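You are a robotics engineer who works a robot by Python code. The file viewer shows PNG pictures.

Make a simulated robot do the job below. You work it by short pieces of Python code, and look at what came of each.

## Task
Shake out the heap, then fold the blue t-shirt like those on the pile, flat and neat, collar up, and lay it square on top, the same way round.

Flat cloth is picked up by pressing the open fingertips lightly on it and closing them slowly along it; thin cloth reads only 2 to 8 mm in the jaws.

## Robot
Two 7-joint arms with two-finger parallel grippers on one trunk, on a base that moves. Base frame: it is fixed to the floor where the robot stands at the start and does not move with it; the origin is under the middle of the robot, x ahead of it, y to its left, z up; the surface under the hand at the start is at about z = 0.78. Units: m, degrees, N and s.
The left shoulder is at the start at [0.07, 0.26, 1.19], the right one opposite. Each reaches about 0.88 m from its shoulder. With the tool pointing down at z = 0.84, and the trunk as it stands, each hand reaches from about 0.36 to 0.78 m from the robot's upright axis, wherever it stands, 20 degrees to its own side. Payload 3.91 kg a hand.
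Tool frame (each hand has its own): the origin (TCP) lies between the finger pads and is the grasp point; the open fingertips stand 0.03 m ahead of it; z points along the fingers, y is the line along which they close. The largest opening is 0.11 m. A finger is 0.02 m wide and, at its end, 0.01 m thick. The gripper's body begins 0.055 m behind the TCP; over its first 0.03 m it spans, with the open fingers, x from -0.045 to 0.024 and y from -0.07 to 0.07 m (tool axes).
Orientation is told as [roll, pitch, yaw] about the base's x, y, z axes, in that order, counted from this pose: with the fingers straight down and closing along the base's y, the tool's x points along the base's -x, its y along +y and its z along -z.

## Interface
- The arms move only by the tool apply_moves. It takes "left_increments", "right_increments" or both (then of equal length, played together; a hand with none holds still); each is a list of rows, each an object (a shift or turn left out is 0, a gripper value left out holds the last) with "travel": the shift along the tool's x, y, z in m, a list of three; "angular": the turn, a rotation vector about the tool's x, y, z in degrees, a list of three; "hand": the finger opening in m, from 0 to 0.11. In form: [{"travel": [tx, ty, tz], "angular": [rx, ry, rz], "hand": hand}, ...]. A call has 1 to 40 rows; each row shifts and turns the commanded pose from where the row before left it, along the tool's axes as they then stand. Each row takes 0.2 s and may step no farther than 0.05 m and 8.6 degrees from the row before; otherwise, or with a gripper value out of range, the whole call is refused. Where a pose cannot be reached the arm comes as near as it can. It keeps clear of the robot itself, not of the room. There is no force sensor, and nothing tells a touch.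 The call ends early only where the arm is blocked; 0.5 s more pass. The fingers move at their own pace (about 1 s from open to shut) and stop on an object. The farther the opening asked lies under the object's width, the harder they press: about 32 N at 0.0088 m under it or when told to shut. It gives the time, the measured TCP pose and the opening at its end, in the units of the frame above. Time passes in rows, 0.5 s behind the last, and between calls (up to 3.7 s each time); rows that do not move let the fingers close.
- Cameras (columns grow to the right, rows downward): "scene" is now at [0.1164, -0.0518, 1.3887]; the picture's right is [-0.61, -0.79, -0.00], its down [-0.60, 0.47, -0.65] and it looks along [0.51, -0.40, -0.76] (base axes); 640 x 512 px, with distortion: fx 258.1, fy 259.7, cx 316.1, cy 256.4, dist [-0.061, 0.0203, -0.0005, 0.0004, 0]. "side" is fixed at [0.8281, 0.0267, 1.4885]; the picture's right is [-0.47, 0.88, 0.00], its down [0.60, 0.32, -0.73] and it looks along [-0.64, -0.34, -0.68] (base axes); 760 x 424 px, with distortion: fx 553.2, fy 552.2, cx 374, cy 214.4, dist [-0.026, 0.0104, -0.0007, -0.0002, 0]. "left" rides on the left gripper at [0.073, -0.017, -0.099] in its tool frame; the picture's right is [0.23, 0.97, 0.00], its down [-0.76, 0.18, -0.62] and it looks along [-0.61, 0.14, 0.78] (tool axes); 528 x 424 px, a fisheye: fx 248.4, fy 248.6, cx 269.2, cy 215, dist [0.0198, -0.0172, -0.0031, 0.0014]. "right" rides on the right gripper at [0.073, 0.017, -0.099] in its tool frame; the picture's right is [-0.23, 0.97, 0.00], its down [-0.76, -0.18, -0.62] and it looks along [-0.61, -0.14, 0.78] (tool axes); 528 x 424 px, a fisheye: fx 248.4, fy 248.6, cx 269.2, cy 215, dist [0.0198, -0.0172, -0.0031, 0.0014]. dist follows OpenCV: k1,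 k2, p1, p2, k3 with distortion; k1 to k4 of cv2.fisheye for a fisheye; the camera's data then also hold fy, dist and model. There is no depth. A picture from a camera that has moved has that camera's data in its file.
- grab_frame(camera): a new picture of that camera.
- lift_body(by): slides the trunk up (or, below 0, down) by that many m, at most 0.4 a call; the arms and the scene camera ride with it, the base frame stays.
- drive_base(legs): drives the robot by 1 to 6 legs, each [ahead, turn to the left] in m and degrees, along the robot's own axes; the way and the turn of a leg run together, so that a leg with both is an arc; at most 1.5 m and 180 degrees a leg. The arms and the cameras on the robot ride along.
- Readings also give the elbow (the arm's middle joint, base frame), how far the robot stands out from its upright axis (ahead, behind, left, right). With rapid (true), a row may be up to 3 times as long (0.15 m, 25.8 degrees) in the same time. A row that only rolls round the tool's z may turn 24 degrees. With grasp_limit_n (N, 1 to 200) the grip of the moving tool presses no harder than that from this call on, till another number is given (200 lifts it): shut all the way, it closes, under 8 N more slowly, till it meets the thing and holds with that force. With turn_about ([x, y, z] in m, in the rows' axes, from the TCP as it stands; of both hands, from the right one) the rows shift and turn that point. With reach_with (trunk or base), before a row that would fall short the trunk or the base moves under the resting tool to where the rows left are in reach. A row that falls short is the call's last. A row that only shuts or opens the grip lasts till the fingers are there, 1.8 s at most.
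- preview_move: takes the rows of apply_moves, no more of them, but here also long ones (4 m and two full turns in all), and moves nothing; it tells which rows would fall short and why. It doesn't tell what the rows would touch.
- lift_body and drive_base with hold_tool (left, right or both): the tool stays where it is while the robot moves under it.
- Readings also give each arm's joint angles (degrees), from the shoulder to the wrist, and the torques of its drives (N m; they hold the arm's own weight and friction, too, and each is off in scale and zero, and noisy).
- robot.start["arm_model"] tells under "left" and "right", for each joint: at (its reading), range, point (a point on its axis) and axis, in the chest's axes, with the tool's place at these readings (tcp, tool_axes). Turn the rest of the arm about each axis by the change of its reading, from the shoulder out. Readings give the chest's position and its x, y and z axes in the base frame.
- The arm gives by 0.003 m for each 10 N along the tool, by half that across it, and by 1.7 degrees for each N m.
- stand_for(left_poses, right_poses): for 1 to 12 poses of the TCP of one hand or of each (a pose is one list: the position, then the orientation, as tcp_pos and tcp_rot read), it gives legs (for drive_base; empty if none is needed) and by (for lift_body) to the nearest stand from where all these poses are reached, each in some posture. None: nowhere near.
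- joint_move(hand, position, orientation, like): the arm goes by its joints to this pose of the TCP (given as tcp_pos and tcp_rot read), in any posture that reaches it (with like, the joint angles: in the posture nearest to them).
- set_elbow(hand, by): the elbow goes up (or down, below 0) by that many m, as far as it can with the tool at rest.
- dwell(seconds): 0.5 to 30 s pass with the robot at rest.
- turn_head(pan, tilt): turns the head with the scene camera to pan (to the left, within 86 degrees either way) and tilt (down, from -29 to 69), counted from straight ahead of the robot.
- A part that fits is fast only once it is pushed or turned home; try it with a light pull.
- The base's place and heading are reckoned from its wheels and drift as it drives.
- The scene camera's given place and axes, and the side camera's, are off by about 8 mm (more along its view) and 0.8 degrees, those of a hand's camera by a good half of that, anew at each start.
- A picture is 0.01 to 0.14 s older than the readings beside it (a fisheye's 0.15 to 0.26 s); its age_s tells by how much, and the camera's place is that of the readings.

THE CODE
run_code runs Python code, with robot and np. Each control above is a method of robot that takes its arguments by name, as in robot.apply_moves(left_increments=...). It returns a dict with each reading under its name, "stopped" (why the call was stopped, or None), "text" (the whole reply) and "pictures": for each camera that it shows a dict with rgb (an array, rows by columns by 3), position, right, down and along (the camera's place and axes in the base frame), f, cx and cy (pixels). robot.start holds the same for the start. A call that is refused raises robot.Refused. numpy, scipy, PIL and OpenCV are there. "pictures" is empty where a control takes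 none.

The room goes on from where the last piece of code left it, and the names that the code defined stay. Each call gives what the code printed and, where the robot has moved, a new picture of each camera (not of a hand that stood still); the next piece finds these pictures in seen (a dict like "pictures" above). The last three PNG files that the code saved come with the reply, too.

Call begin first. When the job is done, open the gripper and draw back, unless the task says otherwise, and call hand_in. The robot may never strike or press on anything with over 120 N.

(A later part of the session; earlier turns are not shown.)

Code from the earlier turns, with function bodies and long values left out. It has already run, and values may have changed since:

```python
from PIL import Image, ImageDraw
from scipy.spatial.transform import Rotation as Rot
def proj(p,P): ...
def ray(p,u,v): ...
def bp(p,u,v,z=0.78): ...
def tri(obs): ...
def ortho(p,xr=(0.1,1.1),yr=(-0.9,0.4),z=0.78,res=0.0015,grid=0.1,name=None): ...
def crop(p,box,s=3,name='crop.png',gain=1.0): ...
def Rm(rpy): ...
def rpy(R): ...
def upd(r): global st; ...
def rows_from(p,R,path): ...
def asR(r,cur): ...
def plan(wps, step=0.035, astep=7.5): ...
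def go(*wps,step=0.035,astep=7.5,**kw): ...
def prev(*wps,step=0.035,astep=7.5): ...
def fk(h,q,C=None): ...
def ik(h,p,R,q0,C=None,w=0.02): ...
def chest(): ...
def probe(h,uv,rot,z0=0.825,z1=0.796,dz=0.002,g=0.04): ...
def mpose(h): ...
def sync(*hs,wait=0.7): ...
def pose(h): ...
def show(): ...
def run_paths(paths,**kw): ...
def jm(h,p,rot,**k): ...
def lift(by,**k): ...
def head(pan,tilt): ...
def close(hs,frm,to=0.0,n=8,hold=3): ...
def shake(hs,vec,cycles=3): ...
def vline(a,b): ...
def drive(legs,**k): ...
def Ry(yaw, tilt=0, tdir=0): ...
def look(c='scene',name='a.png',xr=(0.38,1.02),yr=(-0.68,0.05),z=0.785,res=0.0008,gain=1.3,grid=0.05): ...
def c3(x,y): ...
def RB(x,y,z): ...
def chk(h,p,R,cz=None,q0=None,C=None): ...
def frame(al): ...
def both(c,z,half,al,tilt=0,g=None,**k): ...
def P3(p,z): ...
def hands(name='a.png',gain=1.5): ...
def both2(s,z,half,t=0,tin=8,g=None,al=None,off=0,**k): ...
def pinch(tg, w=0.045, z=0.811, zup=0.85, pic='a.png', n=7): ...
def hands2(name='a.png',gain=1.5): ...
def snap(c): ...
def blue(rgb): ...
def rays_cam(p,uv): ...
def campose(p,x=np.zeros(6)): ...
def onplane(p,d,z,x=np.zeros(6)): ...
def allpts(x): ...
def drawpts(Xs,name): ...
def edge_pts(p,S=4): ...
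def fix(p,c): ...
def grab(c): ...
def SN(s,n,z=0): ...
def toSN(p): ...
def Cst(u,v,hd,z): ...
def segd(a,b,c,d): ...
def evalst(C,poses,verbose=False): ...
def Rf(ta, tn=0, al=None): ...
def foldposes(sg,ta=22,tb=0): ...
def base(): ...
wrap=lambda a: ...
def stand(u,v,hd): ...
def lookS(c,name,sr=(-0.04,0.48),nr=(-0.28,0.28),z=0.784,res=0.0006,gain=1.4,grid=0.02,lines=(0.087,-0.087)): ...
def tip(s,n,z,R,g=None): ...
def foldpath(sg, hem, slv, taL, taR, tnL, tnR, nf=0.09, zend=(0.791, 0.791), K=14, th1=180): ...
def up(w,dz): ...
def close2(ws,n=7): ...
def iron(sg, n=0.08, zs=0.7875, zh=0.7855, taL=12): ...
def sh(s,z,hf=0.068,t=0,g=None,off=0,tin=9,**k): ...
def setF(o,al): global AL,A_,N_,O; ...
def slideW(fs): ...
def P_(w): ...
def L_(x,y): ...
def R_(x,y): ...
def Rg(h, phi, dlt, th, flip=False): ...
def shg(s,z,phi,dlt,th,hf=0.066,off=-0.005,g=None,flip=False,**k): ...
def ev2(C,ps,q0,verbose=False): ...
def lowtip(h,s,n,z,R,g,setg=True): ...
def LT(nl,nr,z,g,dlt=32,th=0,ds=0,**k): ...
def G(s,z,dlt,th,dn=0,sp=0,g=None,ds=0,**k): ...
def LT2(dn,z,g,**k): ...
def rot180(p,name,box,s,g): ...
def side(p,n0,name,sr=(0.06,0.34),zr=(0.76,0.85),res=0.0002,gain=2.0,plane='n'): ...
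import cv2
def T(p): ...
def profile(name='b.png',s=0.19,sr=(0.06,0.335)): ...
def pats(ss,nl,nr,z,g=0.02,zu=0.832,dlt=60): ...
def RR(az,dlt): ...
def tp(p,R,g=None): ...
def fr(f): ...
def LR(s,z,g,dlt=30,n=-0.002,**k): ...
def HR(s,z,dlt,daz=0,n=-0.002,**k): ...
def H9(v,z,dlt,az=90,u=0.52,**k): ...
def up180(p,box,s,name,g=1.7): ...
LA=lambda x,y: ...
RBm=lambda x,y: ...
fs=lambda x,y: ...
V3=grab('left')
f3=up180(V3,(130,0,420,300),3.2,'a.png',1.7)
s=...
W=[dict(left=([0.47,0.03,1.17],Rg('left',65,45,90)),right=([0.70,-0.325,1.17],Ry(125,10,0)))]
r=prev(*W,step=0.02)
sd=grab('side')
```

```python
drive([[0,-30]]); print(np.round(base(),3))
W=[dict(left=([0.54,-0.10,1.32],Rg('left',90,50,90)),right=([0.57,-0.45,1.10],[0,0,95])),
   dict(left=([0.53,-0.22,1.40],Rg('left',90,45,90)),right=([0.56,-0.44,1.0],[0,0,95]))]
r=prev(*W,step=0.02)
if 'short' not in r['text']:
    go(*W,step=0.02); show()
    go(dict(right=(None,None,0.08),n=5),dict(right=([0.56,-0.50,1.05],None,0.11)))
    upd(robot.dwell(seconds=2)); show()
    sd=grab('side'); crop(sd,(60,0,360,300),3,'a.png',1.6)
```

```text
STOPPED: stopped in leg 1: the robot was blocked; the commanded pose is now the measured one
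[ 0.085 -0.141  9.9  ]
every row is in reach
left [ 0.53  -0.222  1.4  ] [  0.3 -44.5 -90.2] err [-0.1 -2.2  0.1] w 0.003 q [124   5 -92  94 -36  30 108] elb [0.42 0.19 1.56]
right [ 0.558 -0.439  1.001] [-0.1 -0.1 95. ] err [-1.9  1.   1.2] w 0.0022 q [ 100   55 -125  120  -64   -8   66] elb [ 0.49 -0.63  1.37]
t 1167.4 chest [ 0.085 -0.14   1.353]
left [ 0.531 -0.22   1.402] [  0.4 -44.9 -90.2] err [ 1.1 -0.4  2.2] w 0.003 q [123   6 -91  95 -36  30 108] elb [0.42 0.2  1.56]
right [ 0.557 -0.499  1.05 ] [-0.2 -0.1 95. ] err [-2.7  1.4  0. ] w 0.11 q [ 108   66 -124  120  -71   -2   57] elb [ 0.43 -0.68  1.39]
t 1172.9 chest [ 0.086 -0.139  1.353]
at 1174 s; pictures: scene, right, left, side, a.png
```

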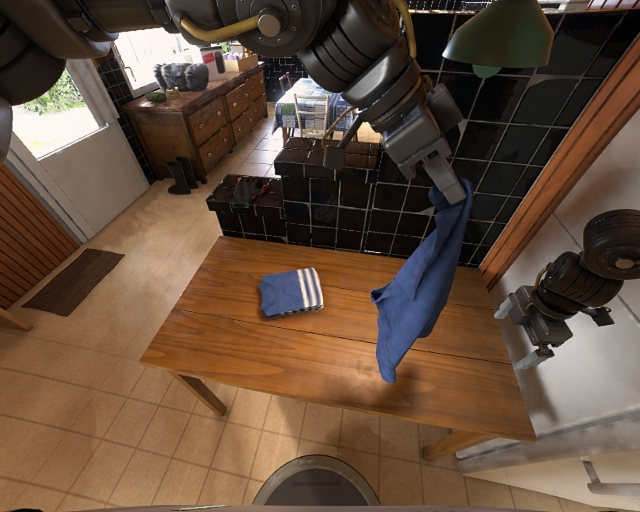

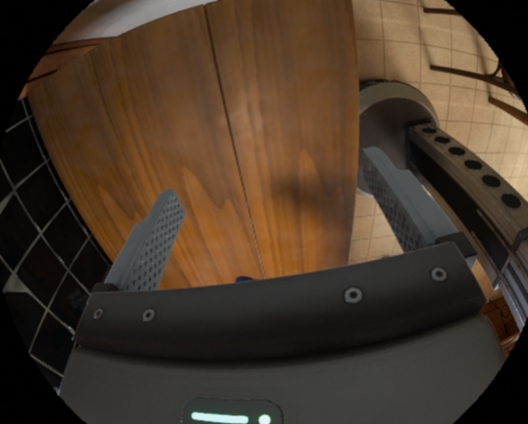

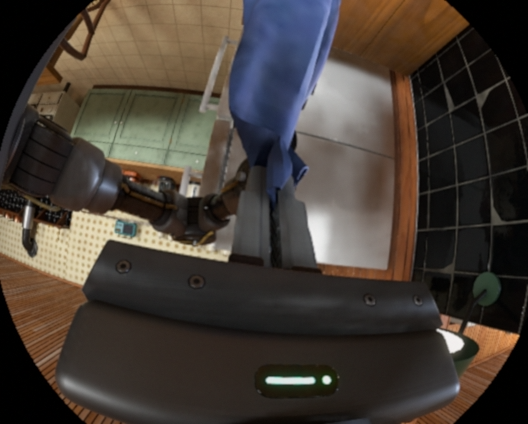

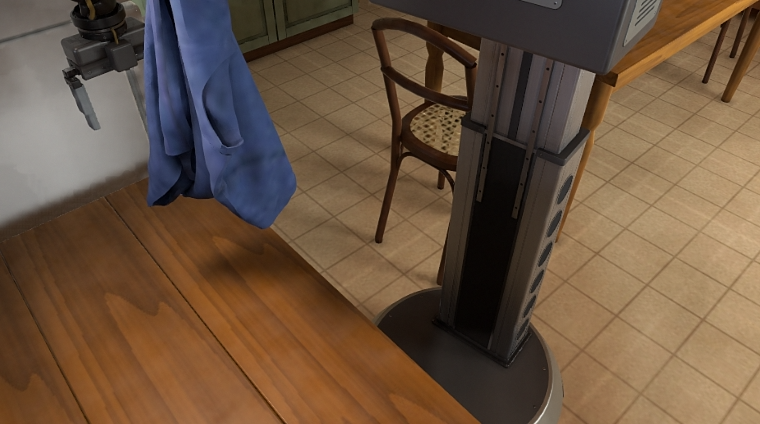

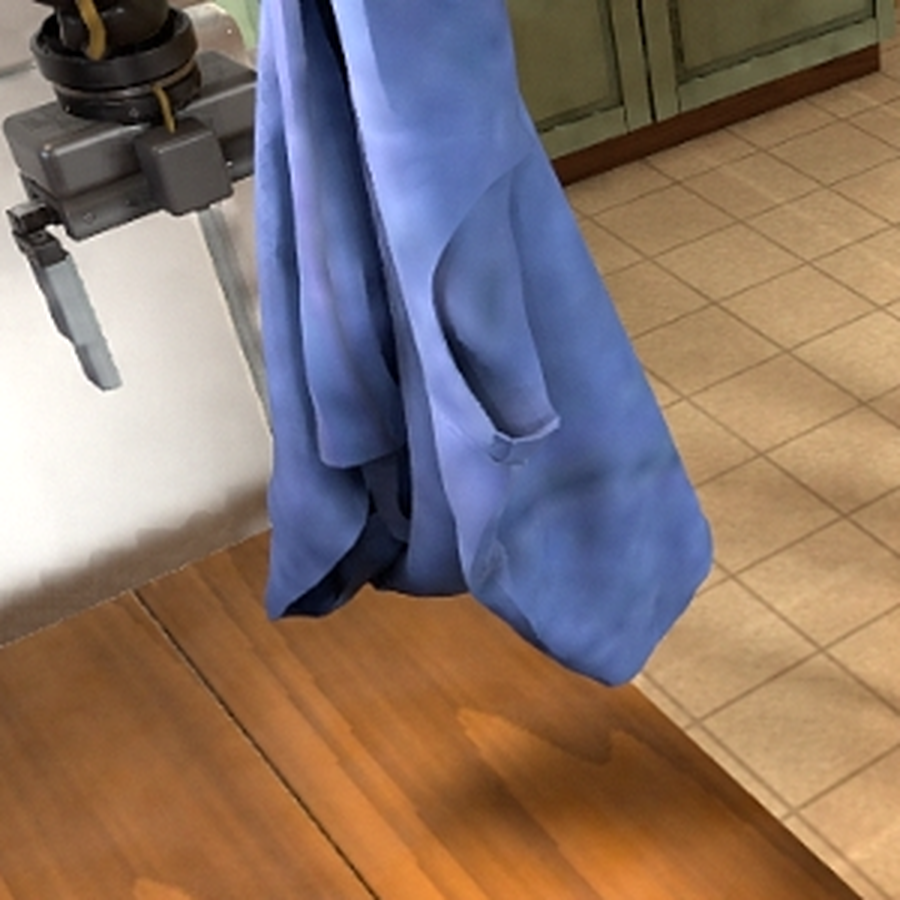

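```python
go(dict(right=([0.55,-0.45,1.05],None)),step=0.02)
s2=grab('scene')
print(tri([(s,349,62),(s2,487,72)]))
p0=fix(T(robot.start['pictures']['scene']),'scene')
for uv in((298,50),(385,50),(349,62)): print(ray(s,*uv).round(3))
for uv in((443,57),(550,65),(487,72)): print(ray(s2,*uv).round(3))
print(s['position'].round(3),s2['position'].round(3))
print(tri([(V3,*f3(350,185)[1:]),(s,349,62)]) if False else '')
# reproject old scene picture into the new view at the lamp's depth
U,V=np.meshgrid(np.arange(400,600,0.25),np.arange(0,120,0.25))
D=rays_cam(s2,np.c_[U.ravel(),V.ravel()])@np.array([s2['right'],s2['down'],s2['along']])
Pw=s2['position']+D*((0.80-s2['position'][0])/D[:,0])[:,None]
uv=proj(s,Pw).reshape(*U.shape,2).astype(np.float32)
A=cv2.remap(s['rgb'],uv[...,0],uv[...,1],cv2.INTER_CUBIC); B=cv2.remap(s2['rgb'],U.astype(np.float32),V.astype(np.float32),cv2.INTER_CUBIC)
Image.fromarray(np.clip(np.vstack([A,B])*1.6,0,255).astype(np.uint8)).save('a.png'); show()
```

```text
(array([ 0.957, -0.37 ,  1.445]), [array([-0. ,  0.3]), array([ 0.1, -0.3])])
[ 0.987 -0.112 -0.114]
[ 0.923 -0.369 -0.111]
[ 0.953 -0.268 -0.144]
[ 0.973 -0.2   -0.119]
[ 0.886 -0.449 -0.116]
[ 0.935 -0.323 -0.144]
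[ 0.221 -0.164  1.556] [ 0.221 -0.117  1.557]

left [ 0.531 -0.22   1.402] [  0.4 -44.8 -90.3] err [1.3 0.3 2.1] w 0.003 q [124   6 -91  95 -36  30 108] elb [0.42 0.2  1.56]
right [ 0.546 -0.448  1.048] [-0.2  0.  95. ] err [-3.8  2.  -1.5] w 0.11 q [ 106   59 -122  126  -71   -4   69] elb [ 0.46 -0.65  1.4 ]
t 1174.5 chest [ 0.086 -0.139  1.353]
at 1175 s; pictures: scene, right, side, a.png
```

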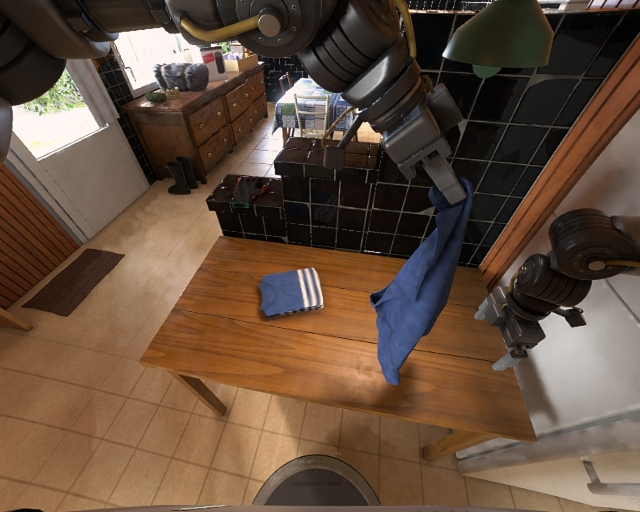

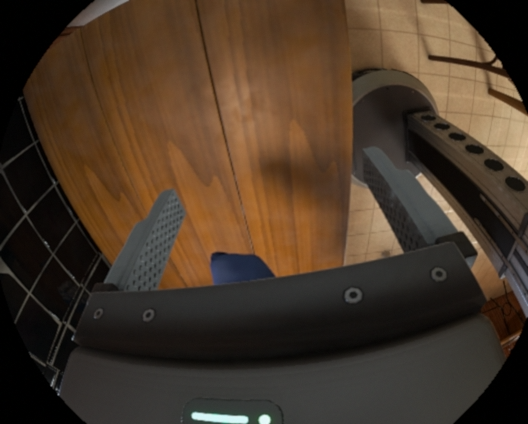

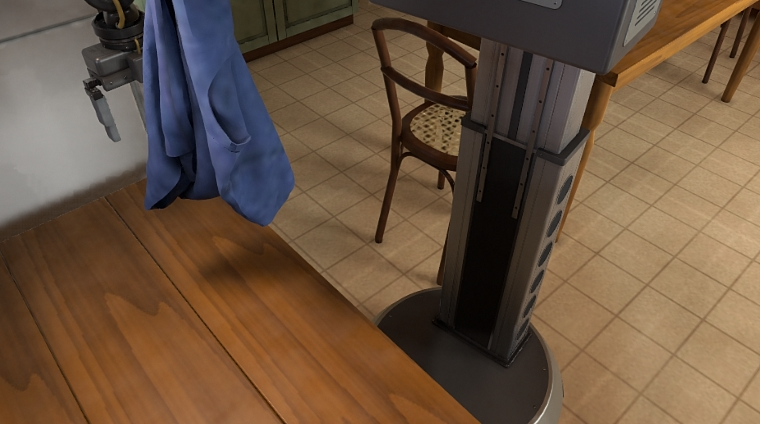

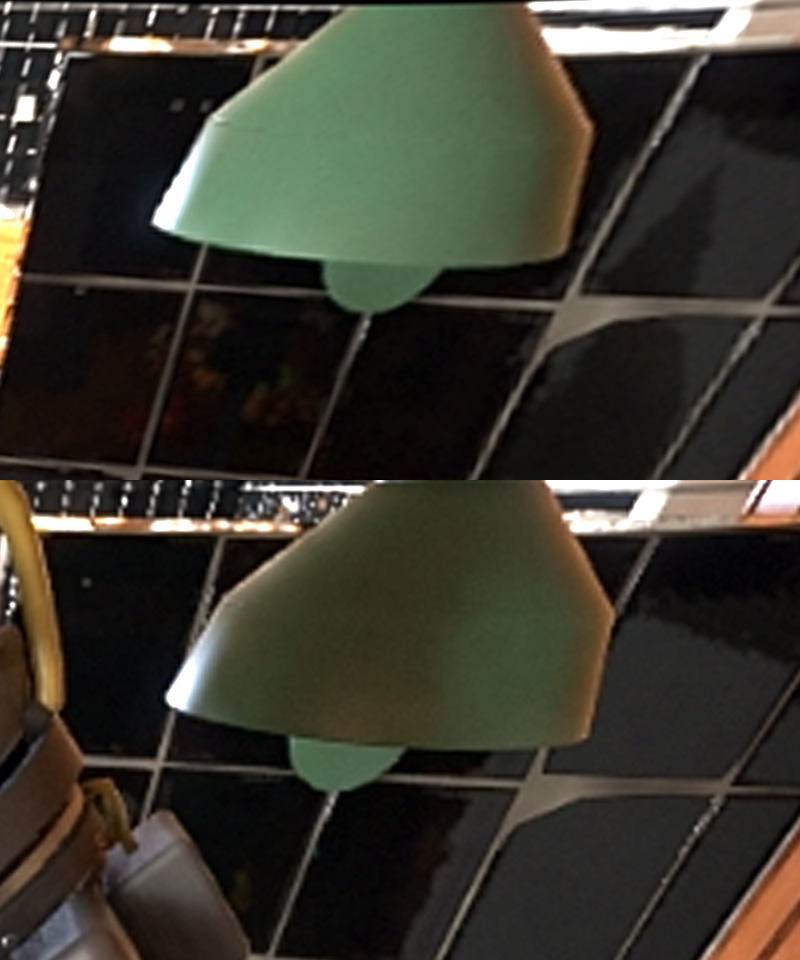

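```python
W=[dict(left=([0.53,-0.06,1.42],Rg('left',90,45,90)),right=([0.54,-0.36,1.03],[0,0,95]))]
r=prev(*W,step=0.02)
if 'short' not in r['text']:
    go(*W,step=0.02)
    shake('left',[0,0,-0.10],3); sync()
    W=[dict(right=([0.50,-0.25,0.97],Rg('right',90,25,90),0.11))]
    for w in W: chk('right',w['right'][0],w['right'][1])
    r=prev(*W)
    if 'short' not in r['text']: go(*W)
    upd(robot.dwell(seconds=2)); show()
    V2=grab('right'); f2=up180(V2,(110,0,400,300),3.2,'a.png',1.9)
    s=grab('scene'); crop(s,(240,160,460,420),3.6,'b.png',1.5)
```

```text
every row is in reach
  off left [-0.003 -0.004 -0.004] 0.1
right [ 0.5  -0.25  0.97] q [ 22.  57. -54. 113. -32.  11.  37.] e 0.0 0.0 mx 0.56 elb [ 0.35 -0.67  1.15] wr [ 0.5  -0.42  1.05]
every row is in reach
left [ 0.526 -0.065  1.415] [  0.2 -45.1 -90.1] err [0.1 0.  0. ] w 0.003 q [125  27 -93 104 -39  40 100] elb [0.37 0.32 1.55]
right [ 0.501 -0.253  0.969] [  0.4 -64.6  89.5] err [ 0.7 -2.5 -0.6] w 0.11 q [  61   61 -112  115    0   12   46] elb [ 0.43 -0.66  1.24]
t 1189.7 chest [ 0.086 -0.139  1.35 ]
at 1190 s; pictures: scene, right, left, side, a.png, b.png
```

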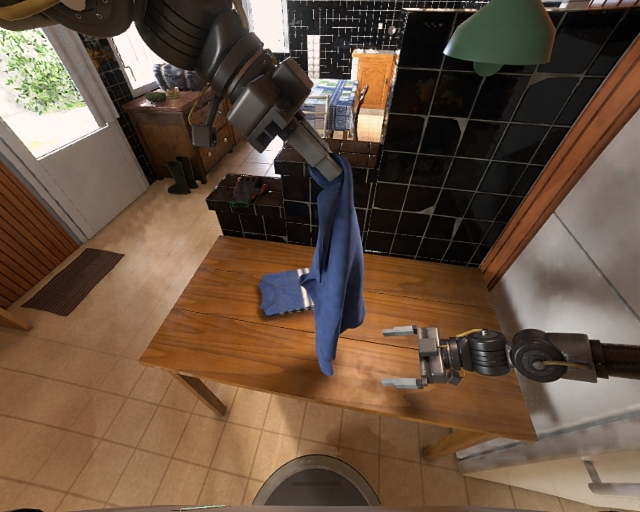

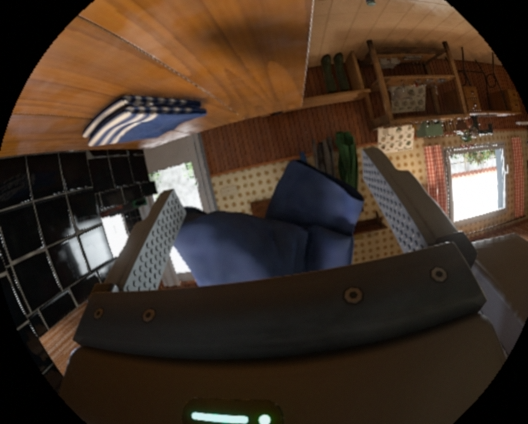

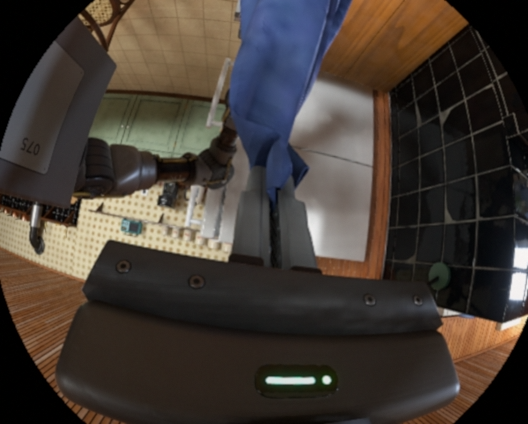

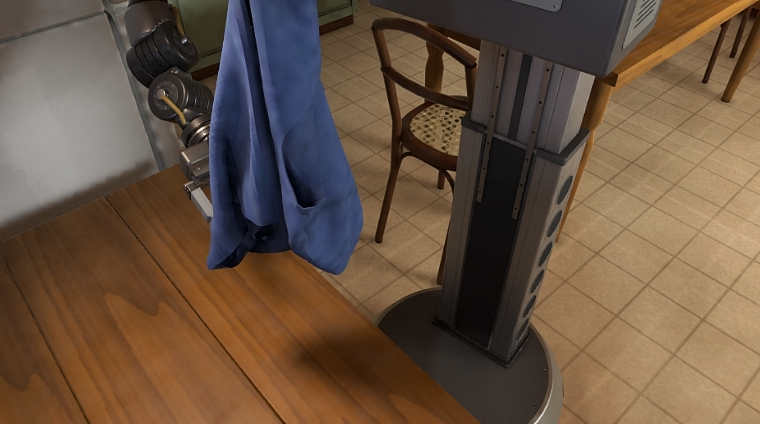

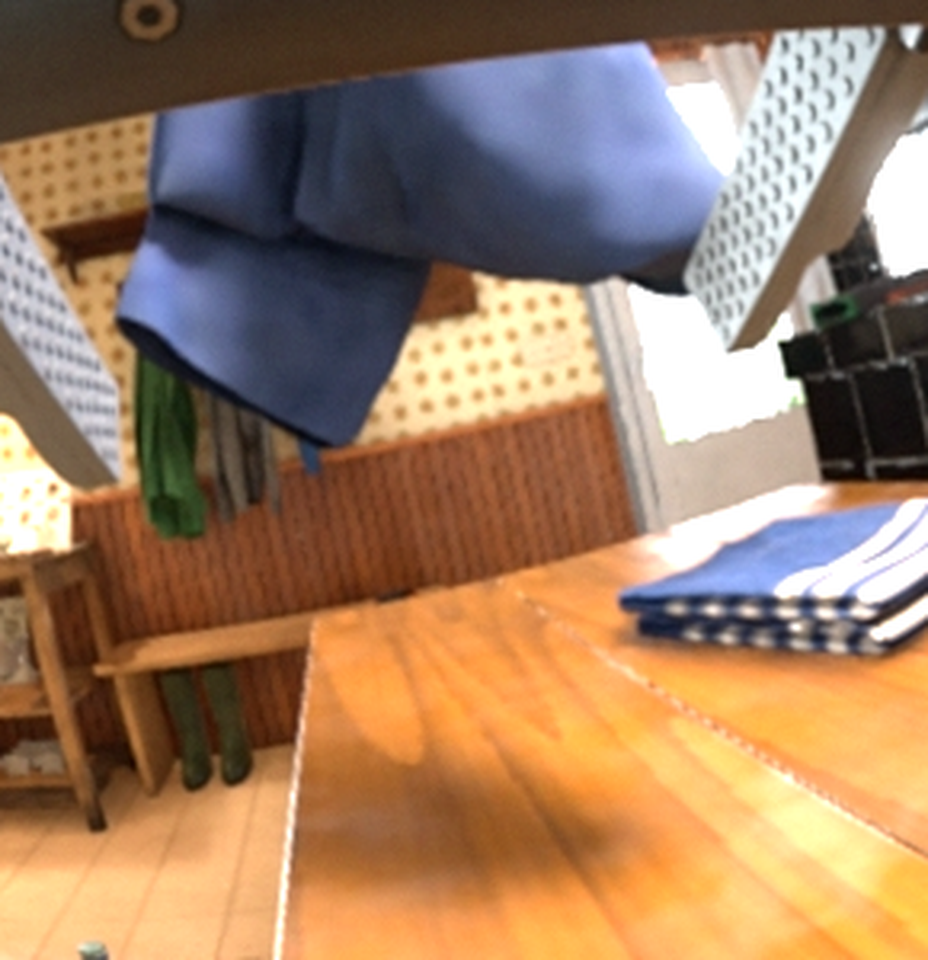

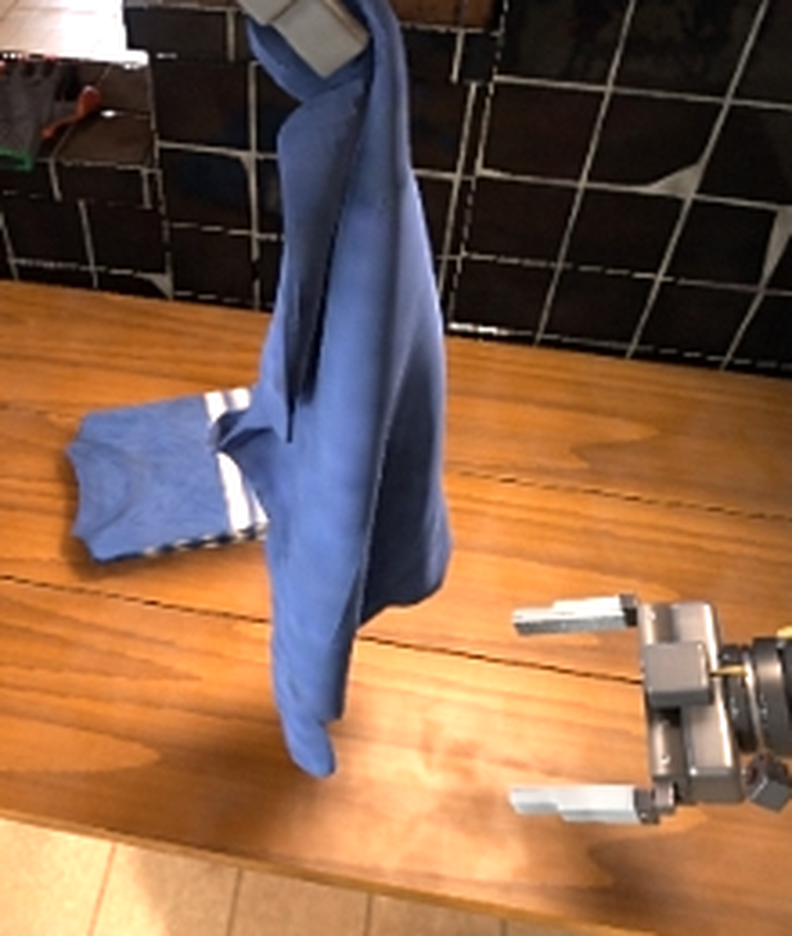

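```python
fs=lambda x,y:(s,240+x/3.6,160+y/3.6)
print(tri([f2(120,320),fs(322,775)]), tri([f2(345,445),(grab('side'),338,274)]))
W=[dict(right=([0.52,-0.33,1.0],Rg('right',90,60,90))),dict(right=([0.56,-0.44,1.0],[0,0,95]),left=([0.55,-0.22,1.34],Rg('left',90,45,90))),
   dict(left=([0.55,-0.23,1.305],None))]
r=prev(*W,step=0.025)
if 'short' not in r['text']:
    go(*W,step=0.025); upd(robot.dwell(seconds=1.5)); show()
```

```text
(array([ 0.419, -0.108,  1.001]), [array([ 2.1, -1.1]), array([-0. , -1.4])]) (array([ 0.49 , -0.066,  0.948]), [array([-2.1, -0.6]), array([ 1.4, -1.5])])
every row is in reach
  off left [0.004 0.004 0.003] 0.1
left [ 0.554 -0.226  1.308] [  0.1 -44.9 -90.1] err [4.  4.4 2.9] w 0.003 q [114   4 -96  96 -35  22 101] elb [0.45 0.19 1.5 ]
right [ 0.56  -0.443  0.999] [ 0.2  0.2 95. ] err [-0.2 -2.7 -0.6] w 0.11 q [  96   56 -120  119  -67   -8   65] elb [ 0.48 -0.64  1.36]
t 1195.4 chest [ 0.085 -0.139  1.352]
at 1196 s; pictures: scene, right, left, side
```

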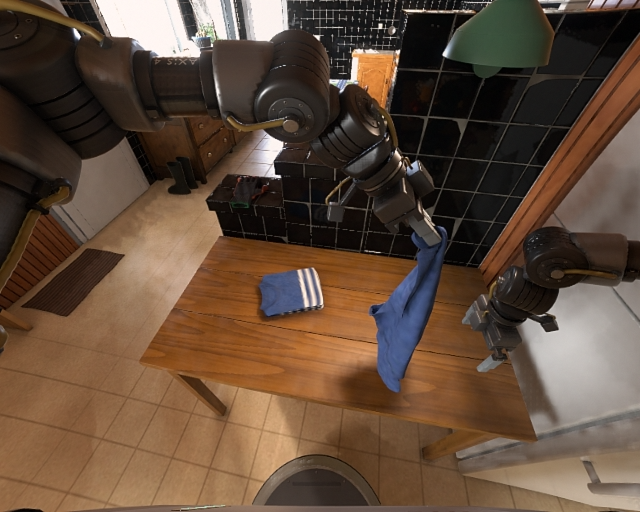

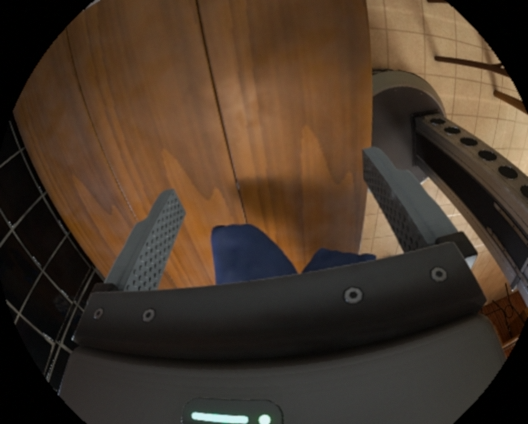

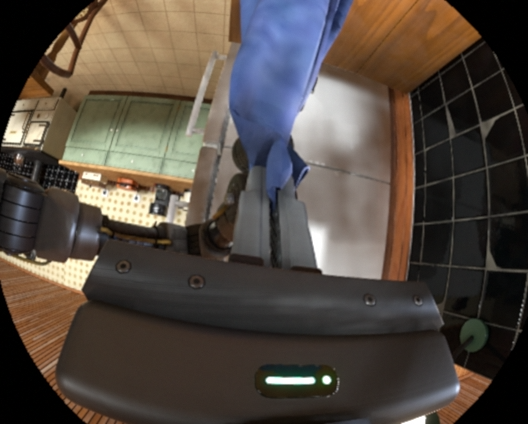

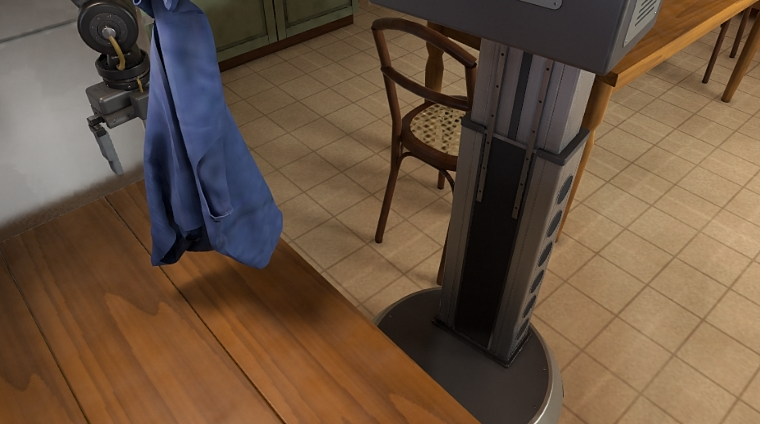

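```python
go(dict(left=([0.575,-0.235,1.265],None)),step=0.012)
go(dict(left=([0.58,-0.19,1.225],None)),dict(left=([0.58,-0.10,1.16],None)),dict(left=([0.58,-0.04,1.12],None)),step=0.015)
go(dict(right=([0.52,-0.36,0.94],[0,0,95])))
head(-20,55); upd(robot.dwell(seconds=0.7)); show()
PR=look('right','a.png',xr=(0.40,0.72),yr=(-0.42,-0.1),res=0.0004,gain=1.7,grid=0.02)
look('scene','b.png',xr=(0.40,0.72),yr=(-0.42,-0.1),res=0.0004,gain=1.3,grid=0.02);
```

```text
off left [0.003 0.004 0.003] 0.1
  off left [0.004 0.007 0.005] 0.1
left [ 0.584 -0.033  1.127] [  0.1 -45.  -90.2] err [3.8 6.8 6.6] w 0.003 q [  99   26 -113  101  -26   21   74] elb [0.43 0.32 1.4 ]
right [ 0.519 -0.361  0.94 ] [ 0.2  0.3 95. ] err [-1.  -1.1  0. ] w 0.11 q [  86   43 -121  121  -62  -19   79] elb [ 0.53 -0.56  1.32]
t 1205.2 chest [ 0.084 -0.138  1.354]
at 1205 s; pictures: scene, right, left, side, a.png, b.png
```

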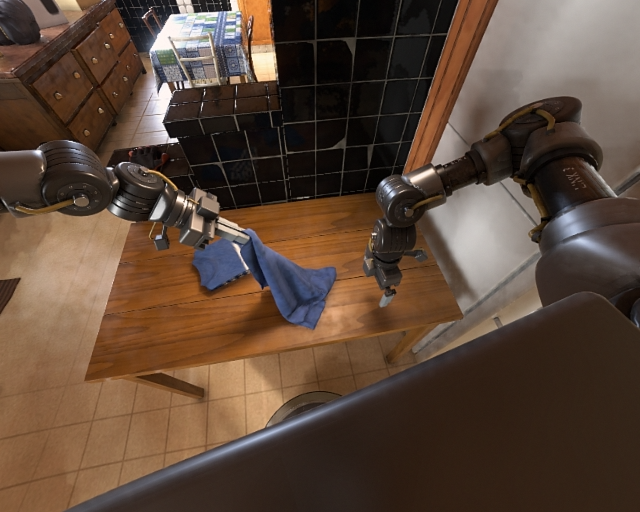

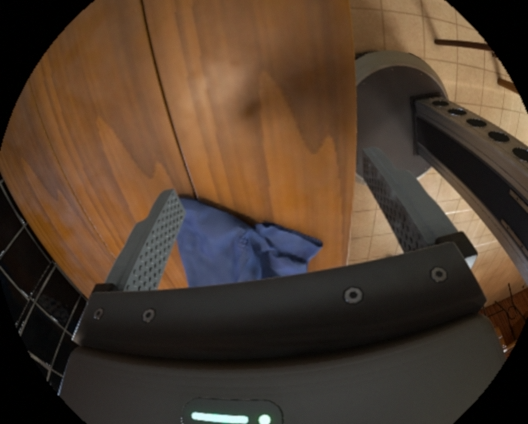

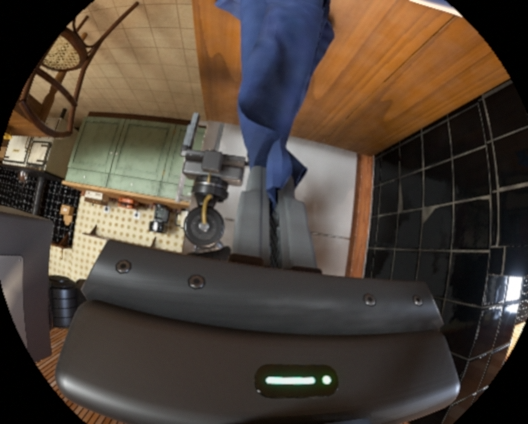

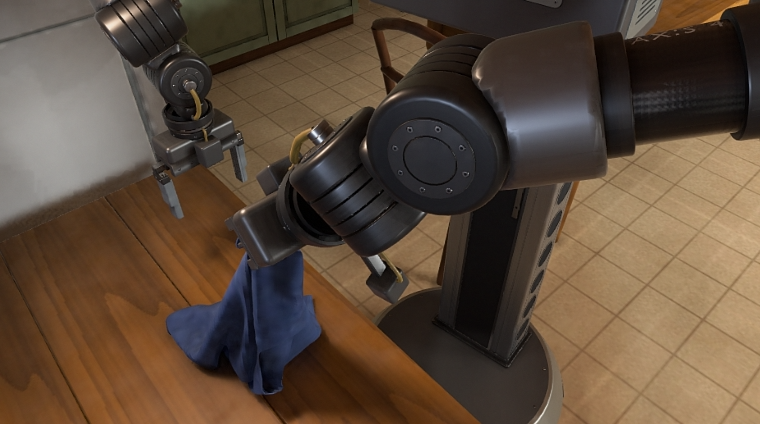

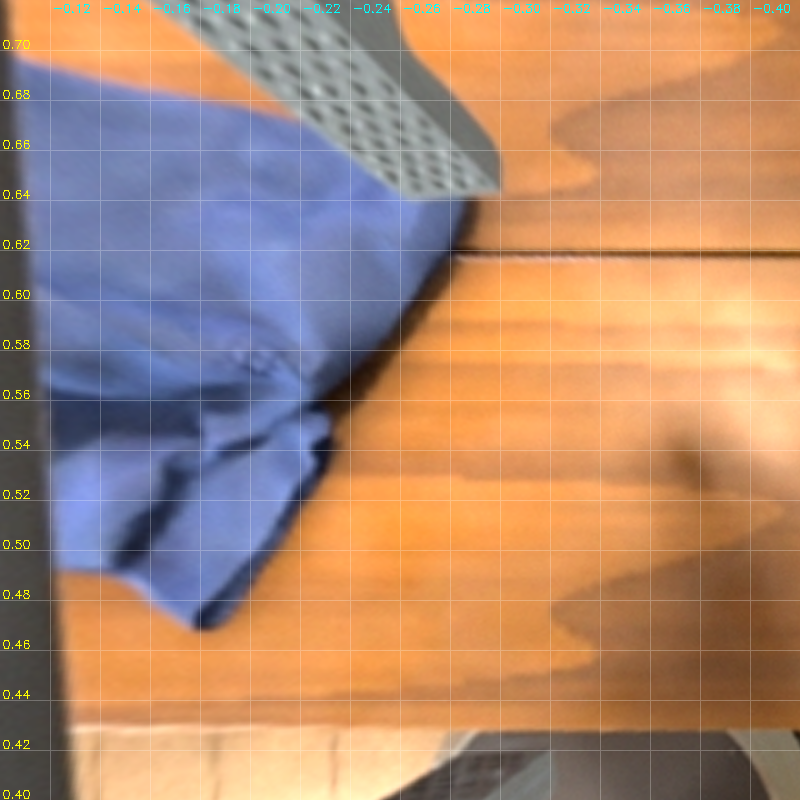

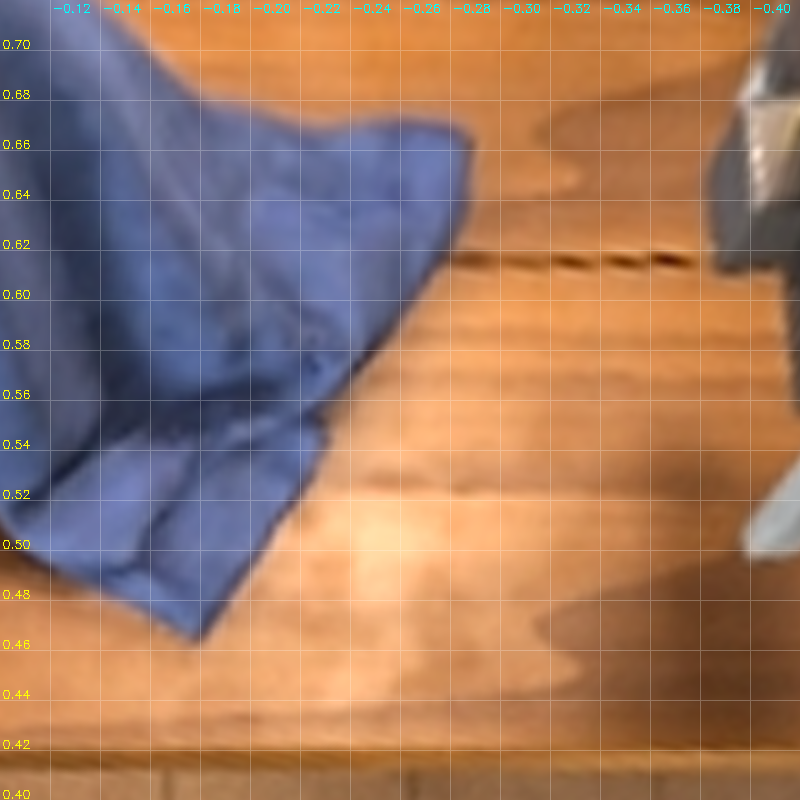

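```python
g=np.array([0.497,-0.177]); Rp=Ry(65,6,65)
r=prev(dict(right=(P3(g,0.85),Rp,0.042)),dict(right=(P3(g,0.811),)))
if 'short' not in r['text']:
    pinch({'right':(g,Rp)},w=0.042,z=0.811)
    go(dict(right=(P3(g+[0.01,-0.015],0.87),)),step=0.015); show()
```

```text
every row is in reach
left [ 0.583 -0.033  1.127] [  0.1 -45.  -90.2] err [3.2 7.  7. ] w 0.003 q [  99   26 -113  101  -27   21   74] elb [0.43 0.33 1.39]
right [ 0.497 -0.18   0.813] [ 0.1 -5.7 64.9] err [ 0.1 -2.8  2.1] w 0.0417 q [  67   17 -116   98  -53  -28  111] elb [ 0.55 -0.41  1.19]
t 1208.8 chest [ 0.084 -0.138  1.35 ]
widths [0.0037]
left [ 0.584 -0.033  1.127] [  0.1 -45.  -90.2] err [3.6 7.  6.8] w 0.003 q [  99   26 -113  101  -27   21   74] elb [0.43 0.33 1.4 ]
right [ 0.507 -0.195  0.871] [ 0.2 -5.9 65. ] err [ 0.2 -2.5  0.9] w 0.0037 q [  74   20 -114  107  -59  -26  117] elb [ 0.56 -0.42  1.23]
t 1214.1 chest [ 0.085 -0.14   1.35 ]
at 1214 s; pictures: scene, right, side, a.png
```

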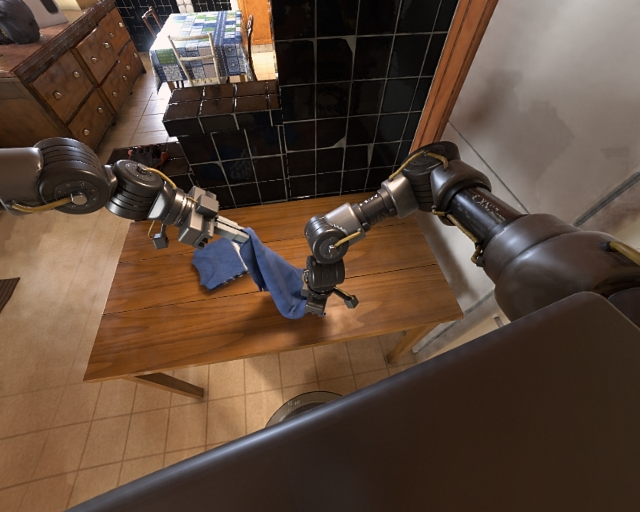

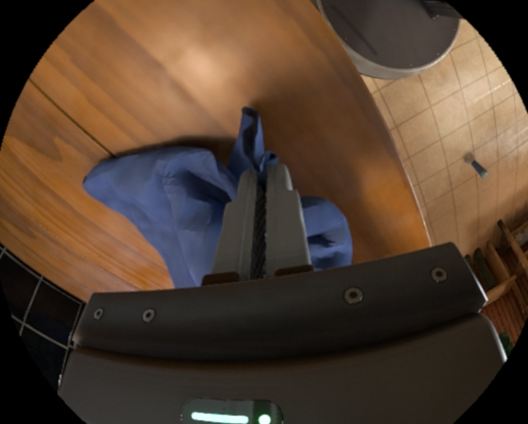

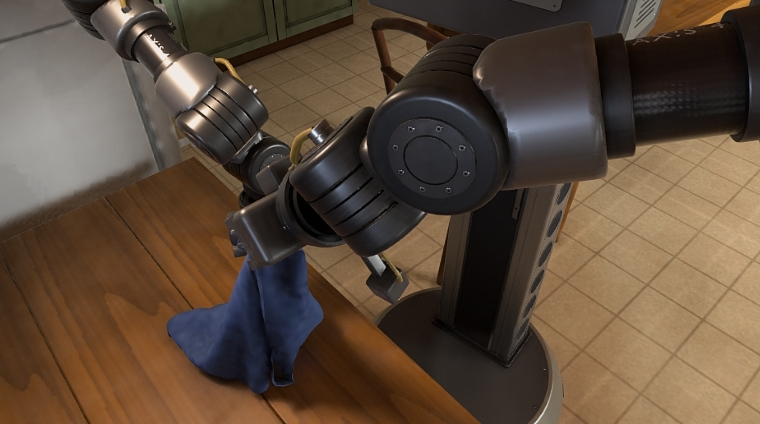

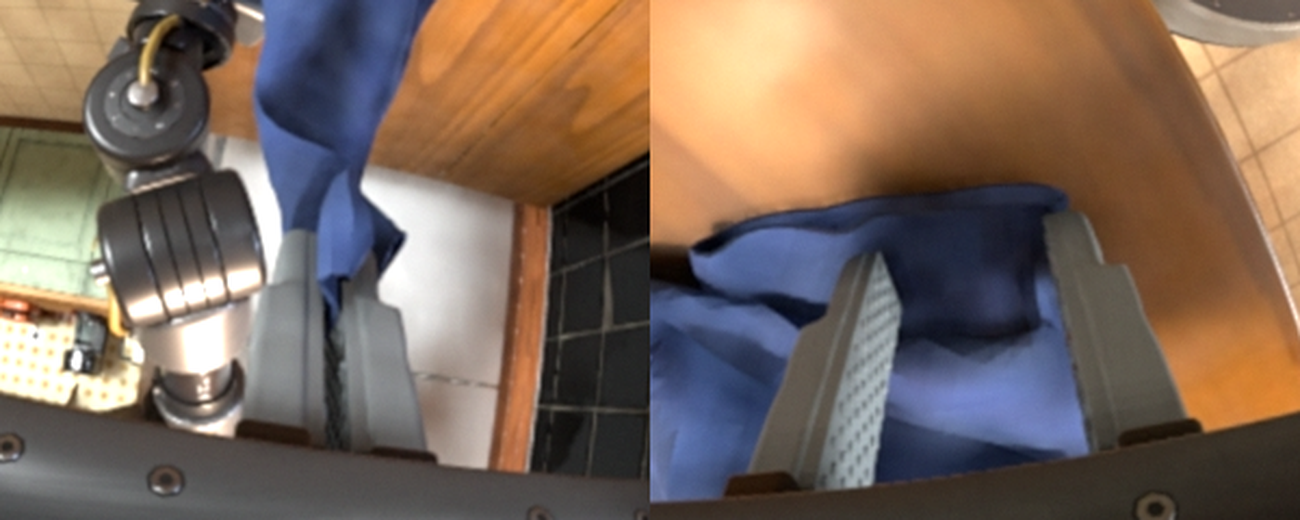

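```python
W=[dict(right=([0.52,-0.28,1.0],[0,0,80]),left=([0.56,-0.03,1.17],Rg('left',90,55,90))),
   dict(right=([0.53,-0.37,1.16],[0,0,90]),left=([0.55,-0.01,1.22],Rg('left',90,65,90))),
   dict(right=([0.53,-0.385,1.30],Ry(90,10,90)),left=([0.54,0.0,1.30],Rg('left',90,70,90)))]
r=prev(*W,step=0.022)
if 'short' not in r['text']:
    go(*W,step=0.022); head(-10,45); upd(robot.dwell(seconds=1.5)); show()
    sd=grab('side'); crop(sd,(60,0,420,380),2.6,'a.png',1.6)
    s=grab('scene'); crop(s,(200,180,440,420),4,'b.png',1.5)
```

```text
every row is in reach
  off left [0.005 0.003 0.004] 0.3
left [0.544 0.003 1.303] [ -0.2 -20.2 -90. ] err [4.3 3.2 3.2] w 0.003 q [ 129   21 -110  105  -51   38   87] elb [0.37 0.28 1.57]
right [ 0.533 -0.384  1.301] [ 0.6 -9.9 89.7] err [3.  0.8 1.2] w 0.0035 q [ 145   54 -118  127  -75   37   84] elb [ 0.4  -0.64  1.54]
t 1223.8 chest [ 0.085 -0.14   1.351]
at 1224 s; pictures: scene, right, left, side, a.png, b.png
```

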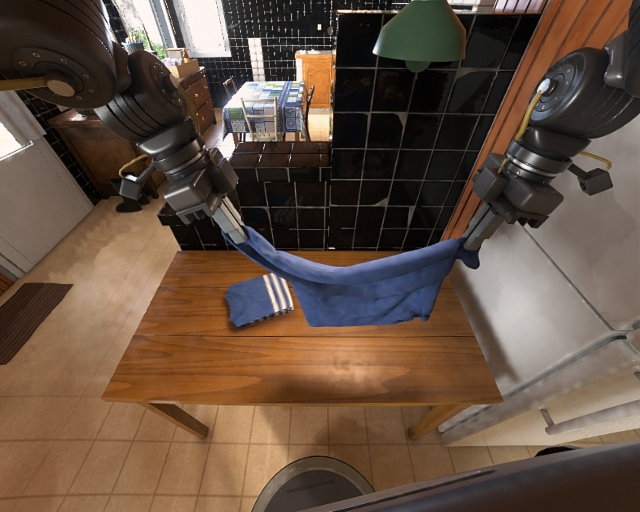

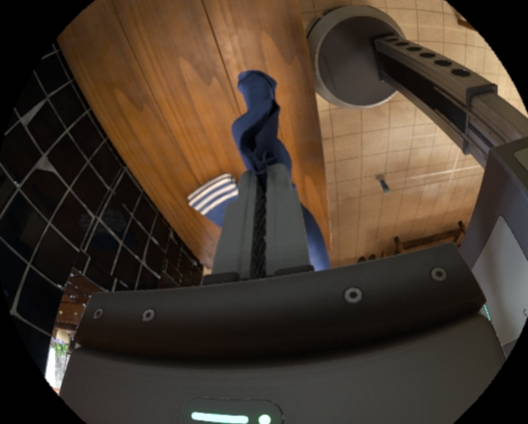

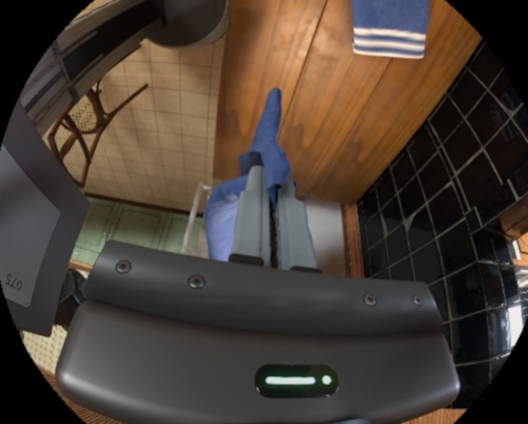

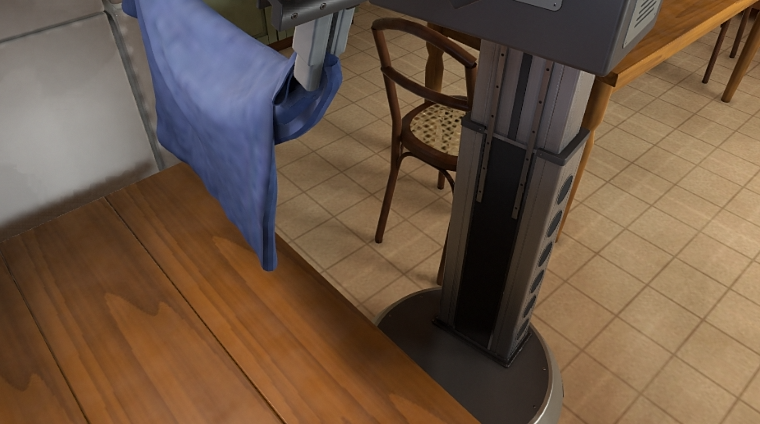

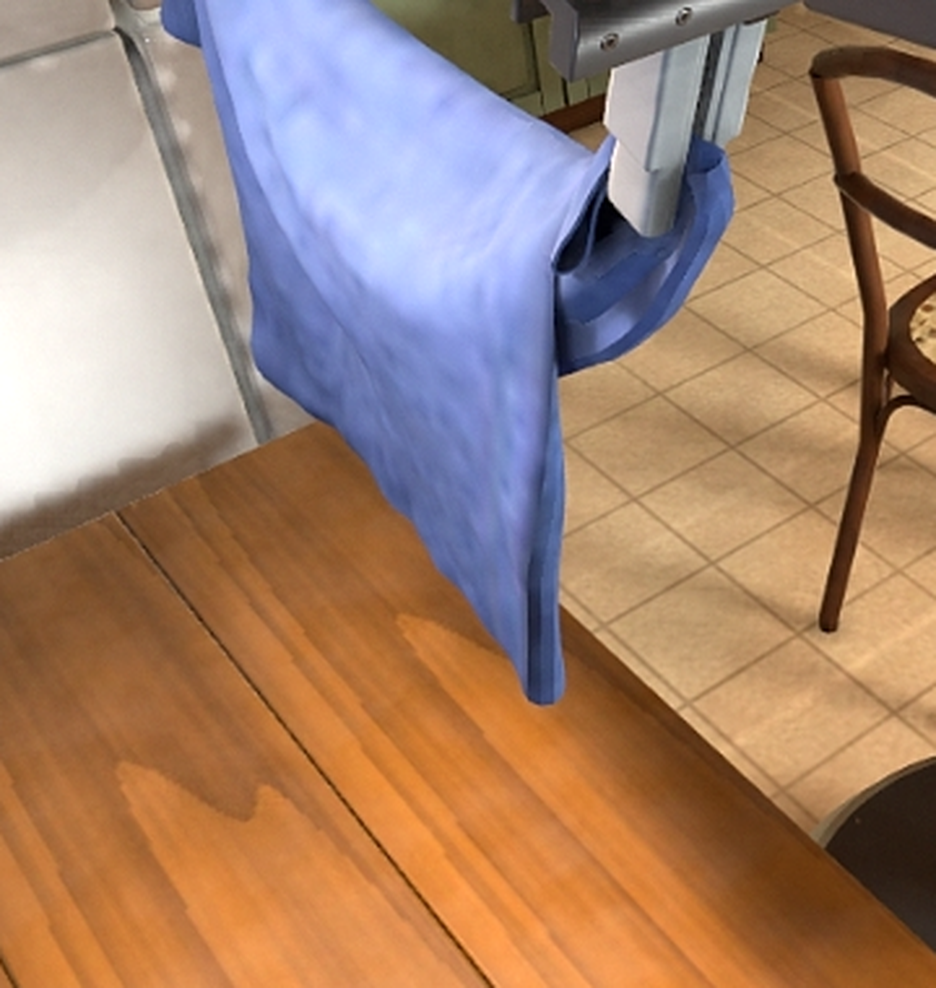

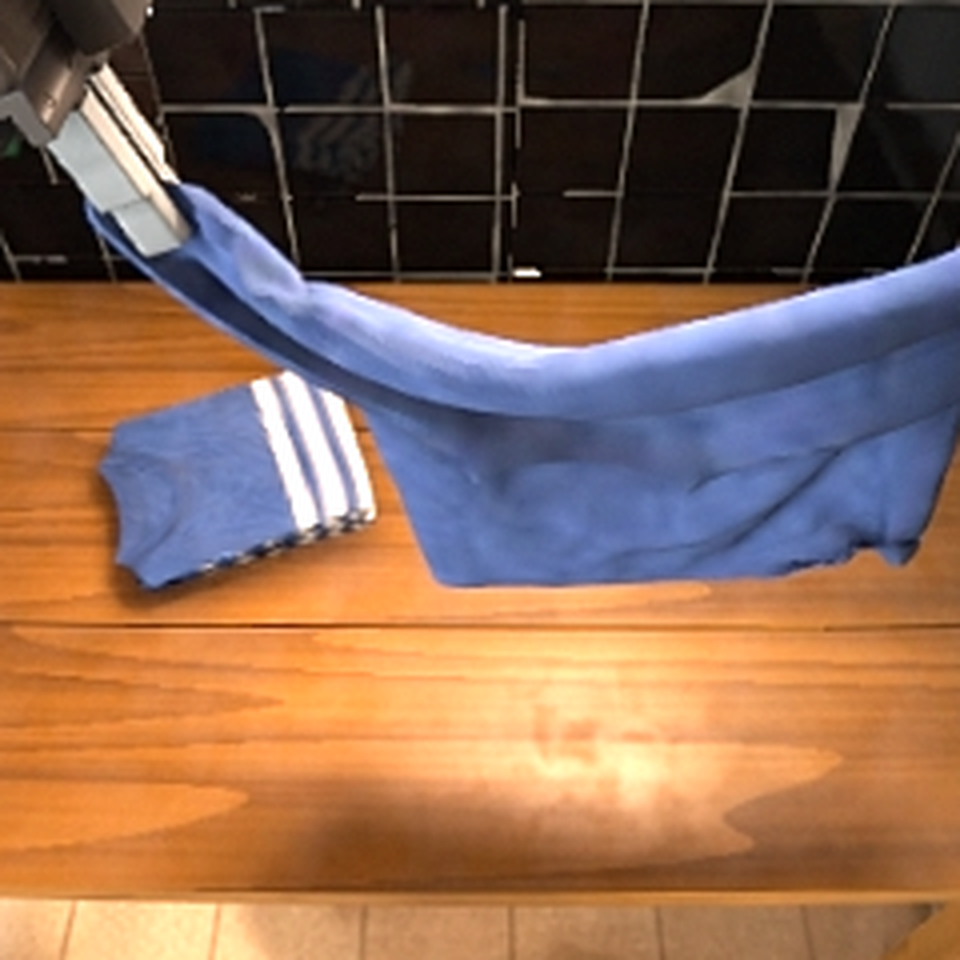

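```python
shake(['left','right'],[0,0,-0.10],3); upd(robot.dwell(seconds=1)); sync()
def SL(c,z,al=0,half=0.185,tilt=0,g=None,**k):
    a,n=frame(al); c=np.array([c[0],c[1],z]); Rt=Rot.from_rotvec(-n*np.radians(tilt)).as_matrix()
    return dict(left=(c+n*(half+0.003),Rt@Ry(al-90,12,al-90),g),right=(c-n*half,Rt@Ry(al+90,8,al+90),g),**k)
go(SL([0.53,-0.195],1.21),step=0.02); show()
drive([[0,-18]],hold_tool='both'); print(np.round(base(),3)); show()
```

```text
off left [0.007 0.008 0.011] 0.3
  off right [0.001 0.001 0.007] 0.6
  off left [ 0.001 -0.003 -0.004] 0.2
  off right [ 0.002 -0.001 -0.005] 0.5
left [ 0.531 -0.01   1.206] [  0.1 -12.2 -90.1] err [ 1.3 -2.8 -4.1] w 0.003 q [ 123   14 -115  111  -50   24   91] elb [0.41 0.25 1.54]
right [ 0.532 -0.381  1.205] [-0.5 -8.2 90.1] err [ 2.2 -1.2 -5.4] w 0.0035 q [ 133   55 -122  134  -68   20   88] elb [ 0.43 -0.64  1.51]
t 1232.4 chest [ 0.086 -0.139  1.351]
[ 0.086 -0.139 -7.8  ]
left [ 0.53  -0.009  1.205] [  0.2 -11.9 -90.2] err [0. 0. 0.] w 0.003 q [ 128   36 -119  130  -54   18  102] elb [0.48 0.27 1.53]
right [ 0.532 -0.382  1.205] [-0.2 -8.  90. ] err [0. 0. 0.] w 0.0035 q [ 124   29 -117  116  -60   24   79] elb [ 0.39 -0.61  1.53]
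t 1237.4 chest [ 0.086 -0.139  1.351]
at 1237 s; pictures: scene, right, left, side
```

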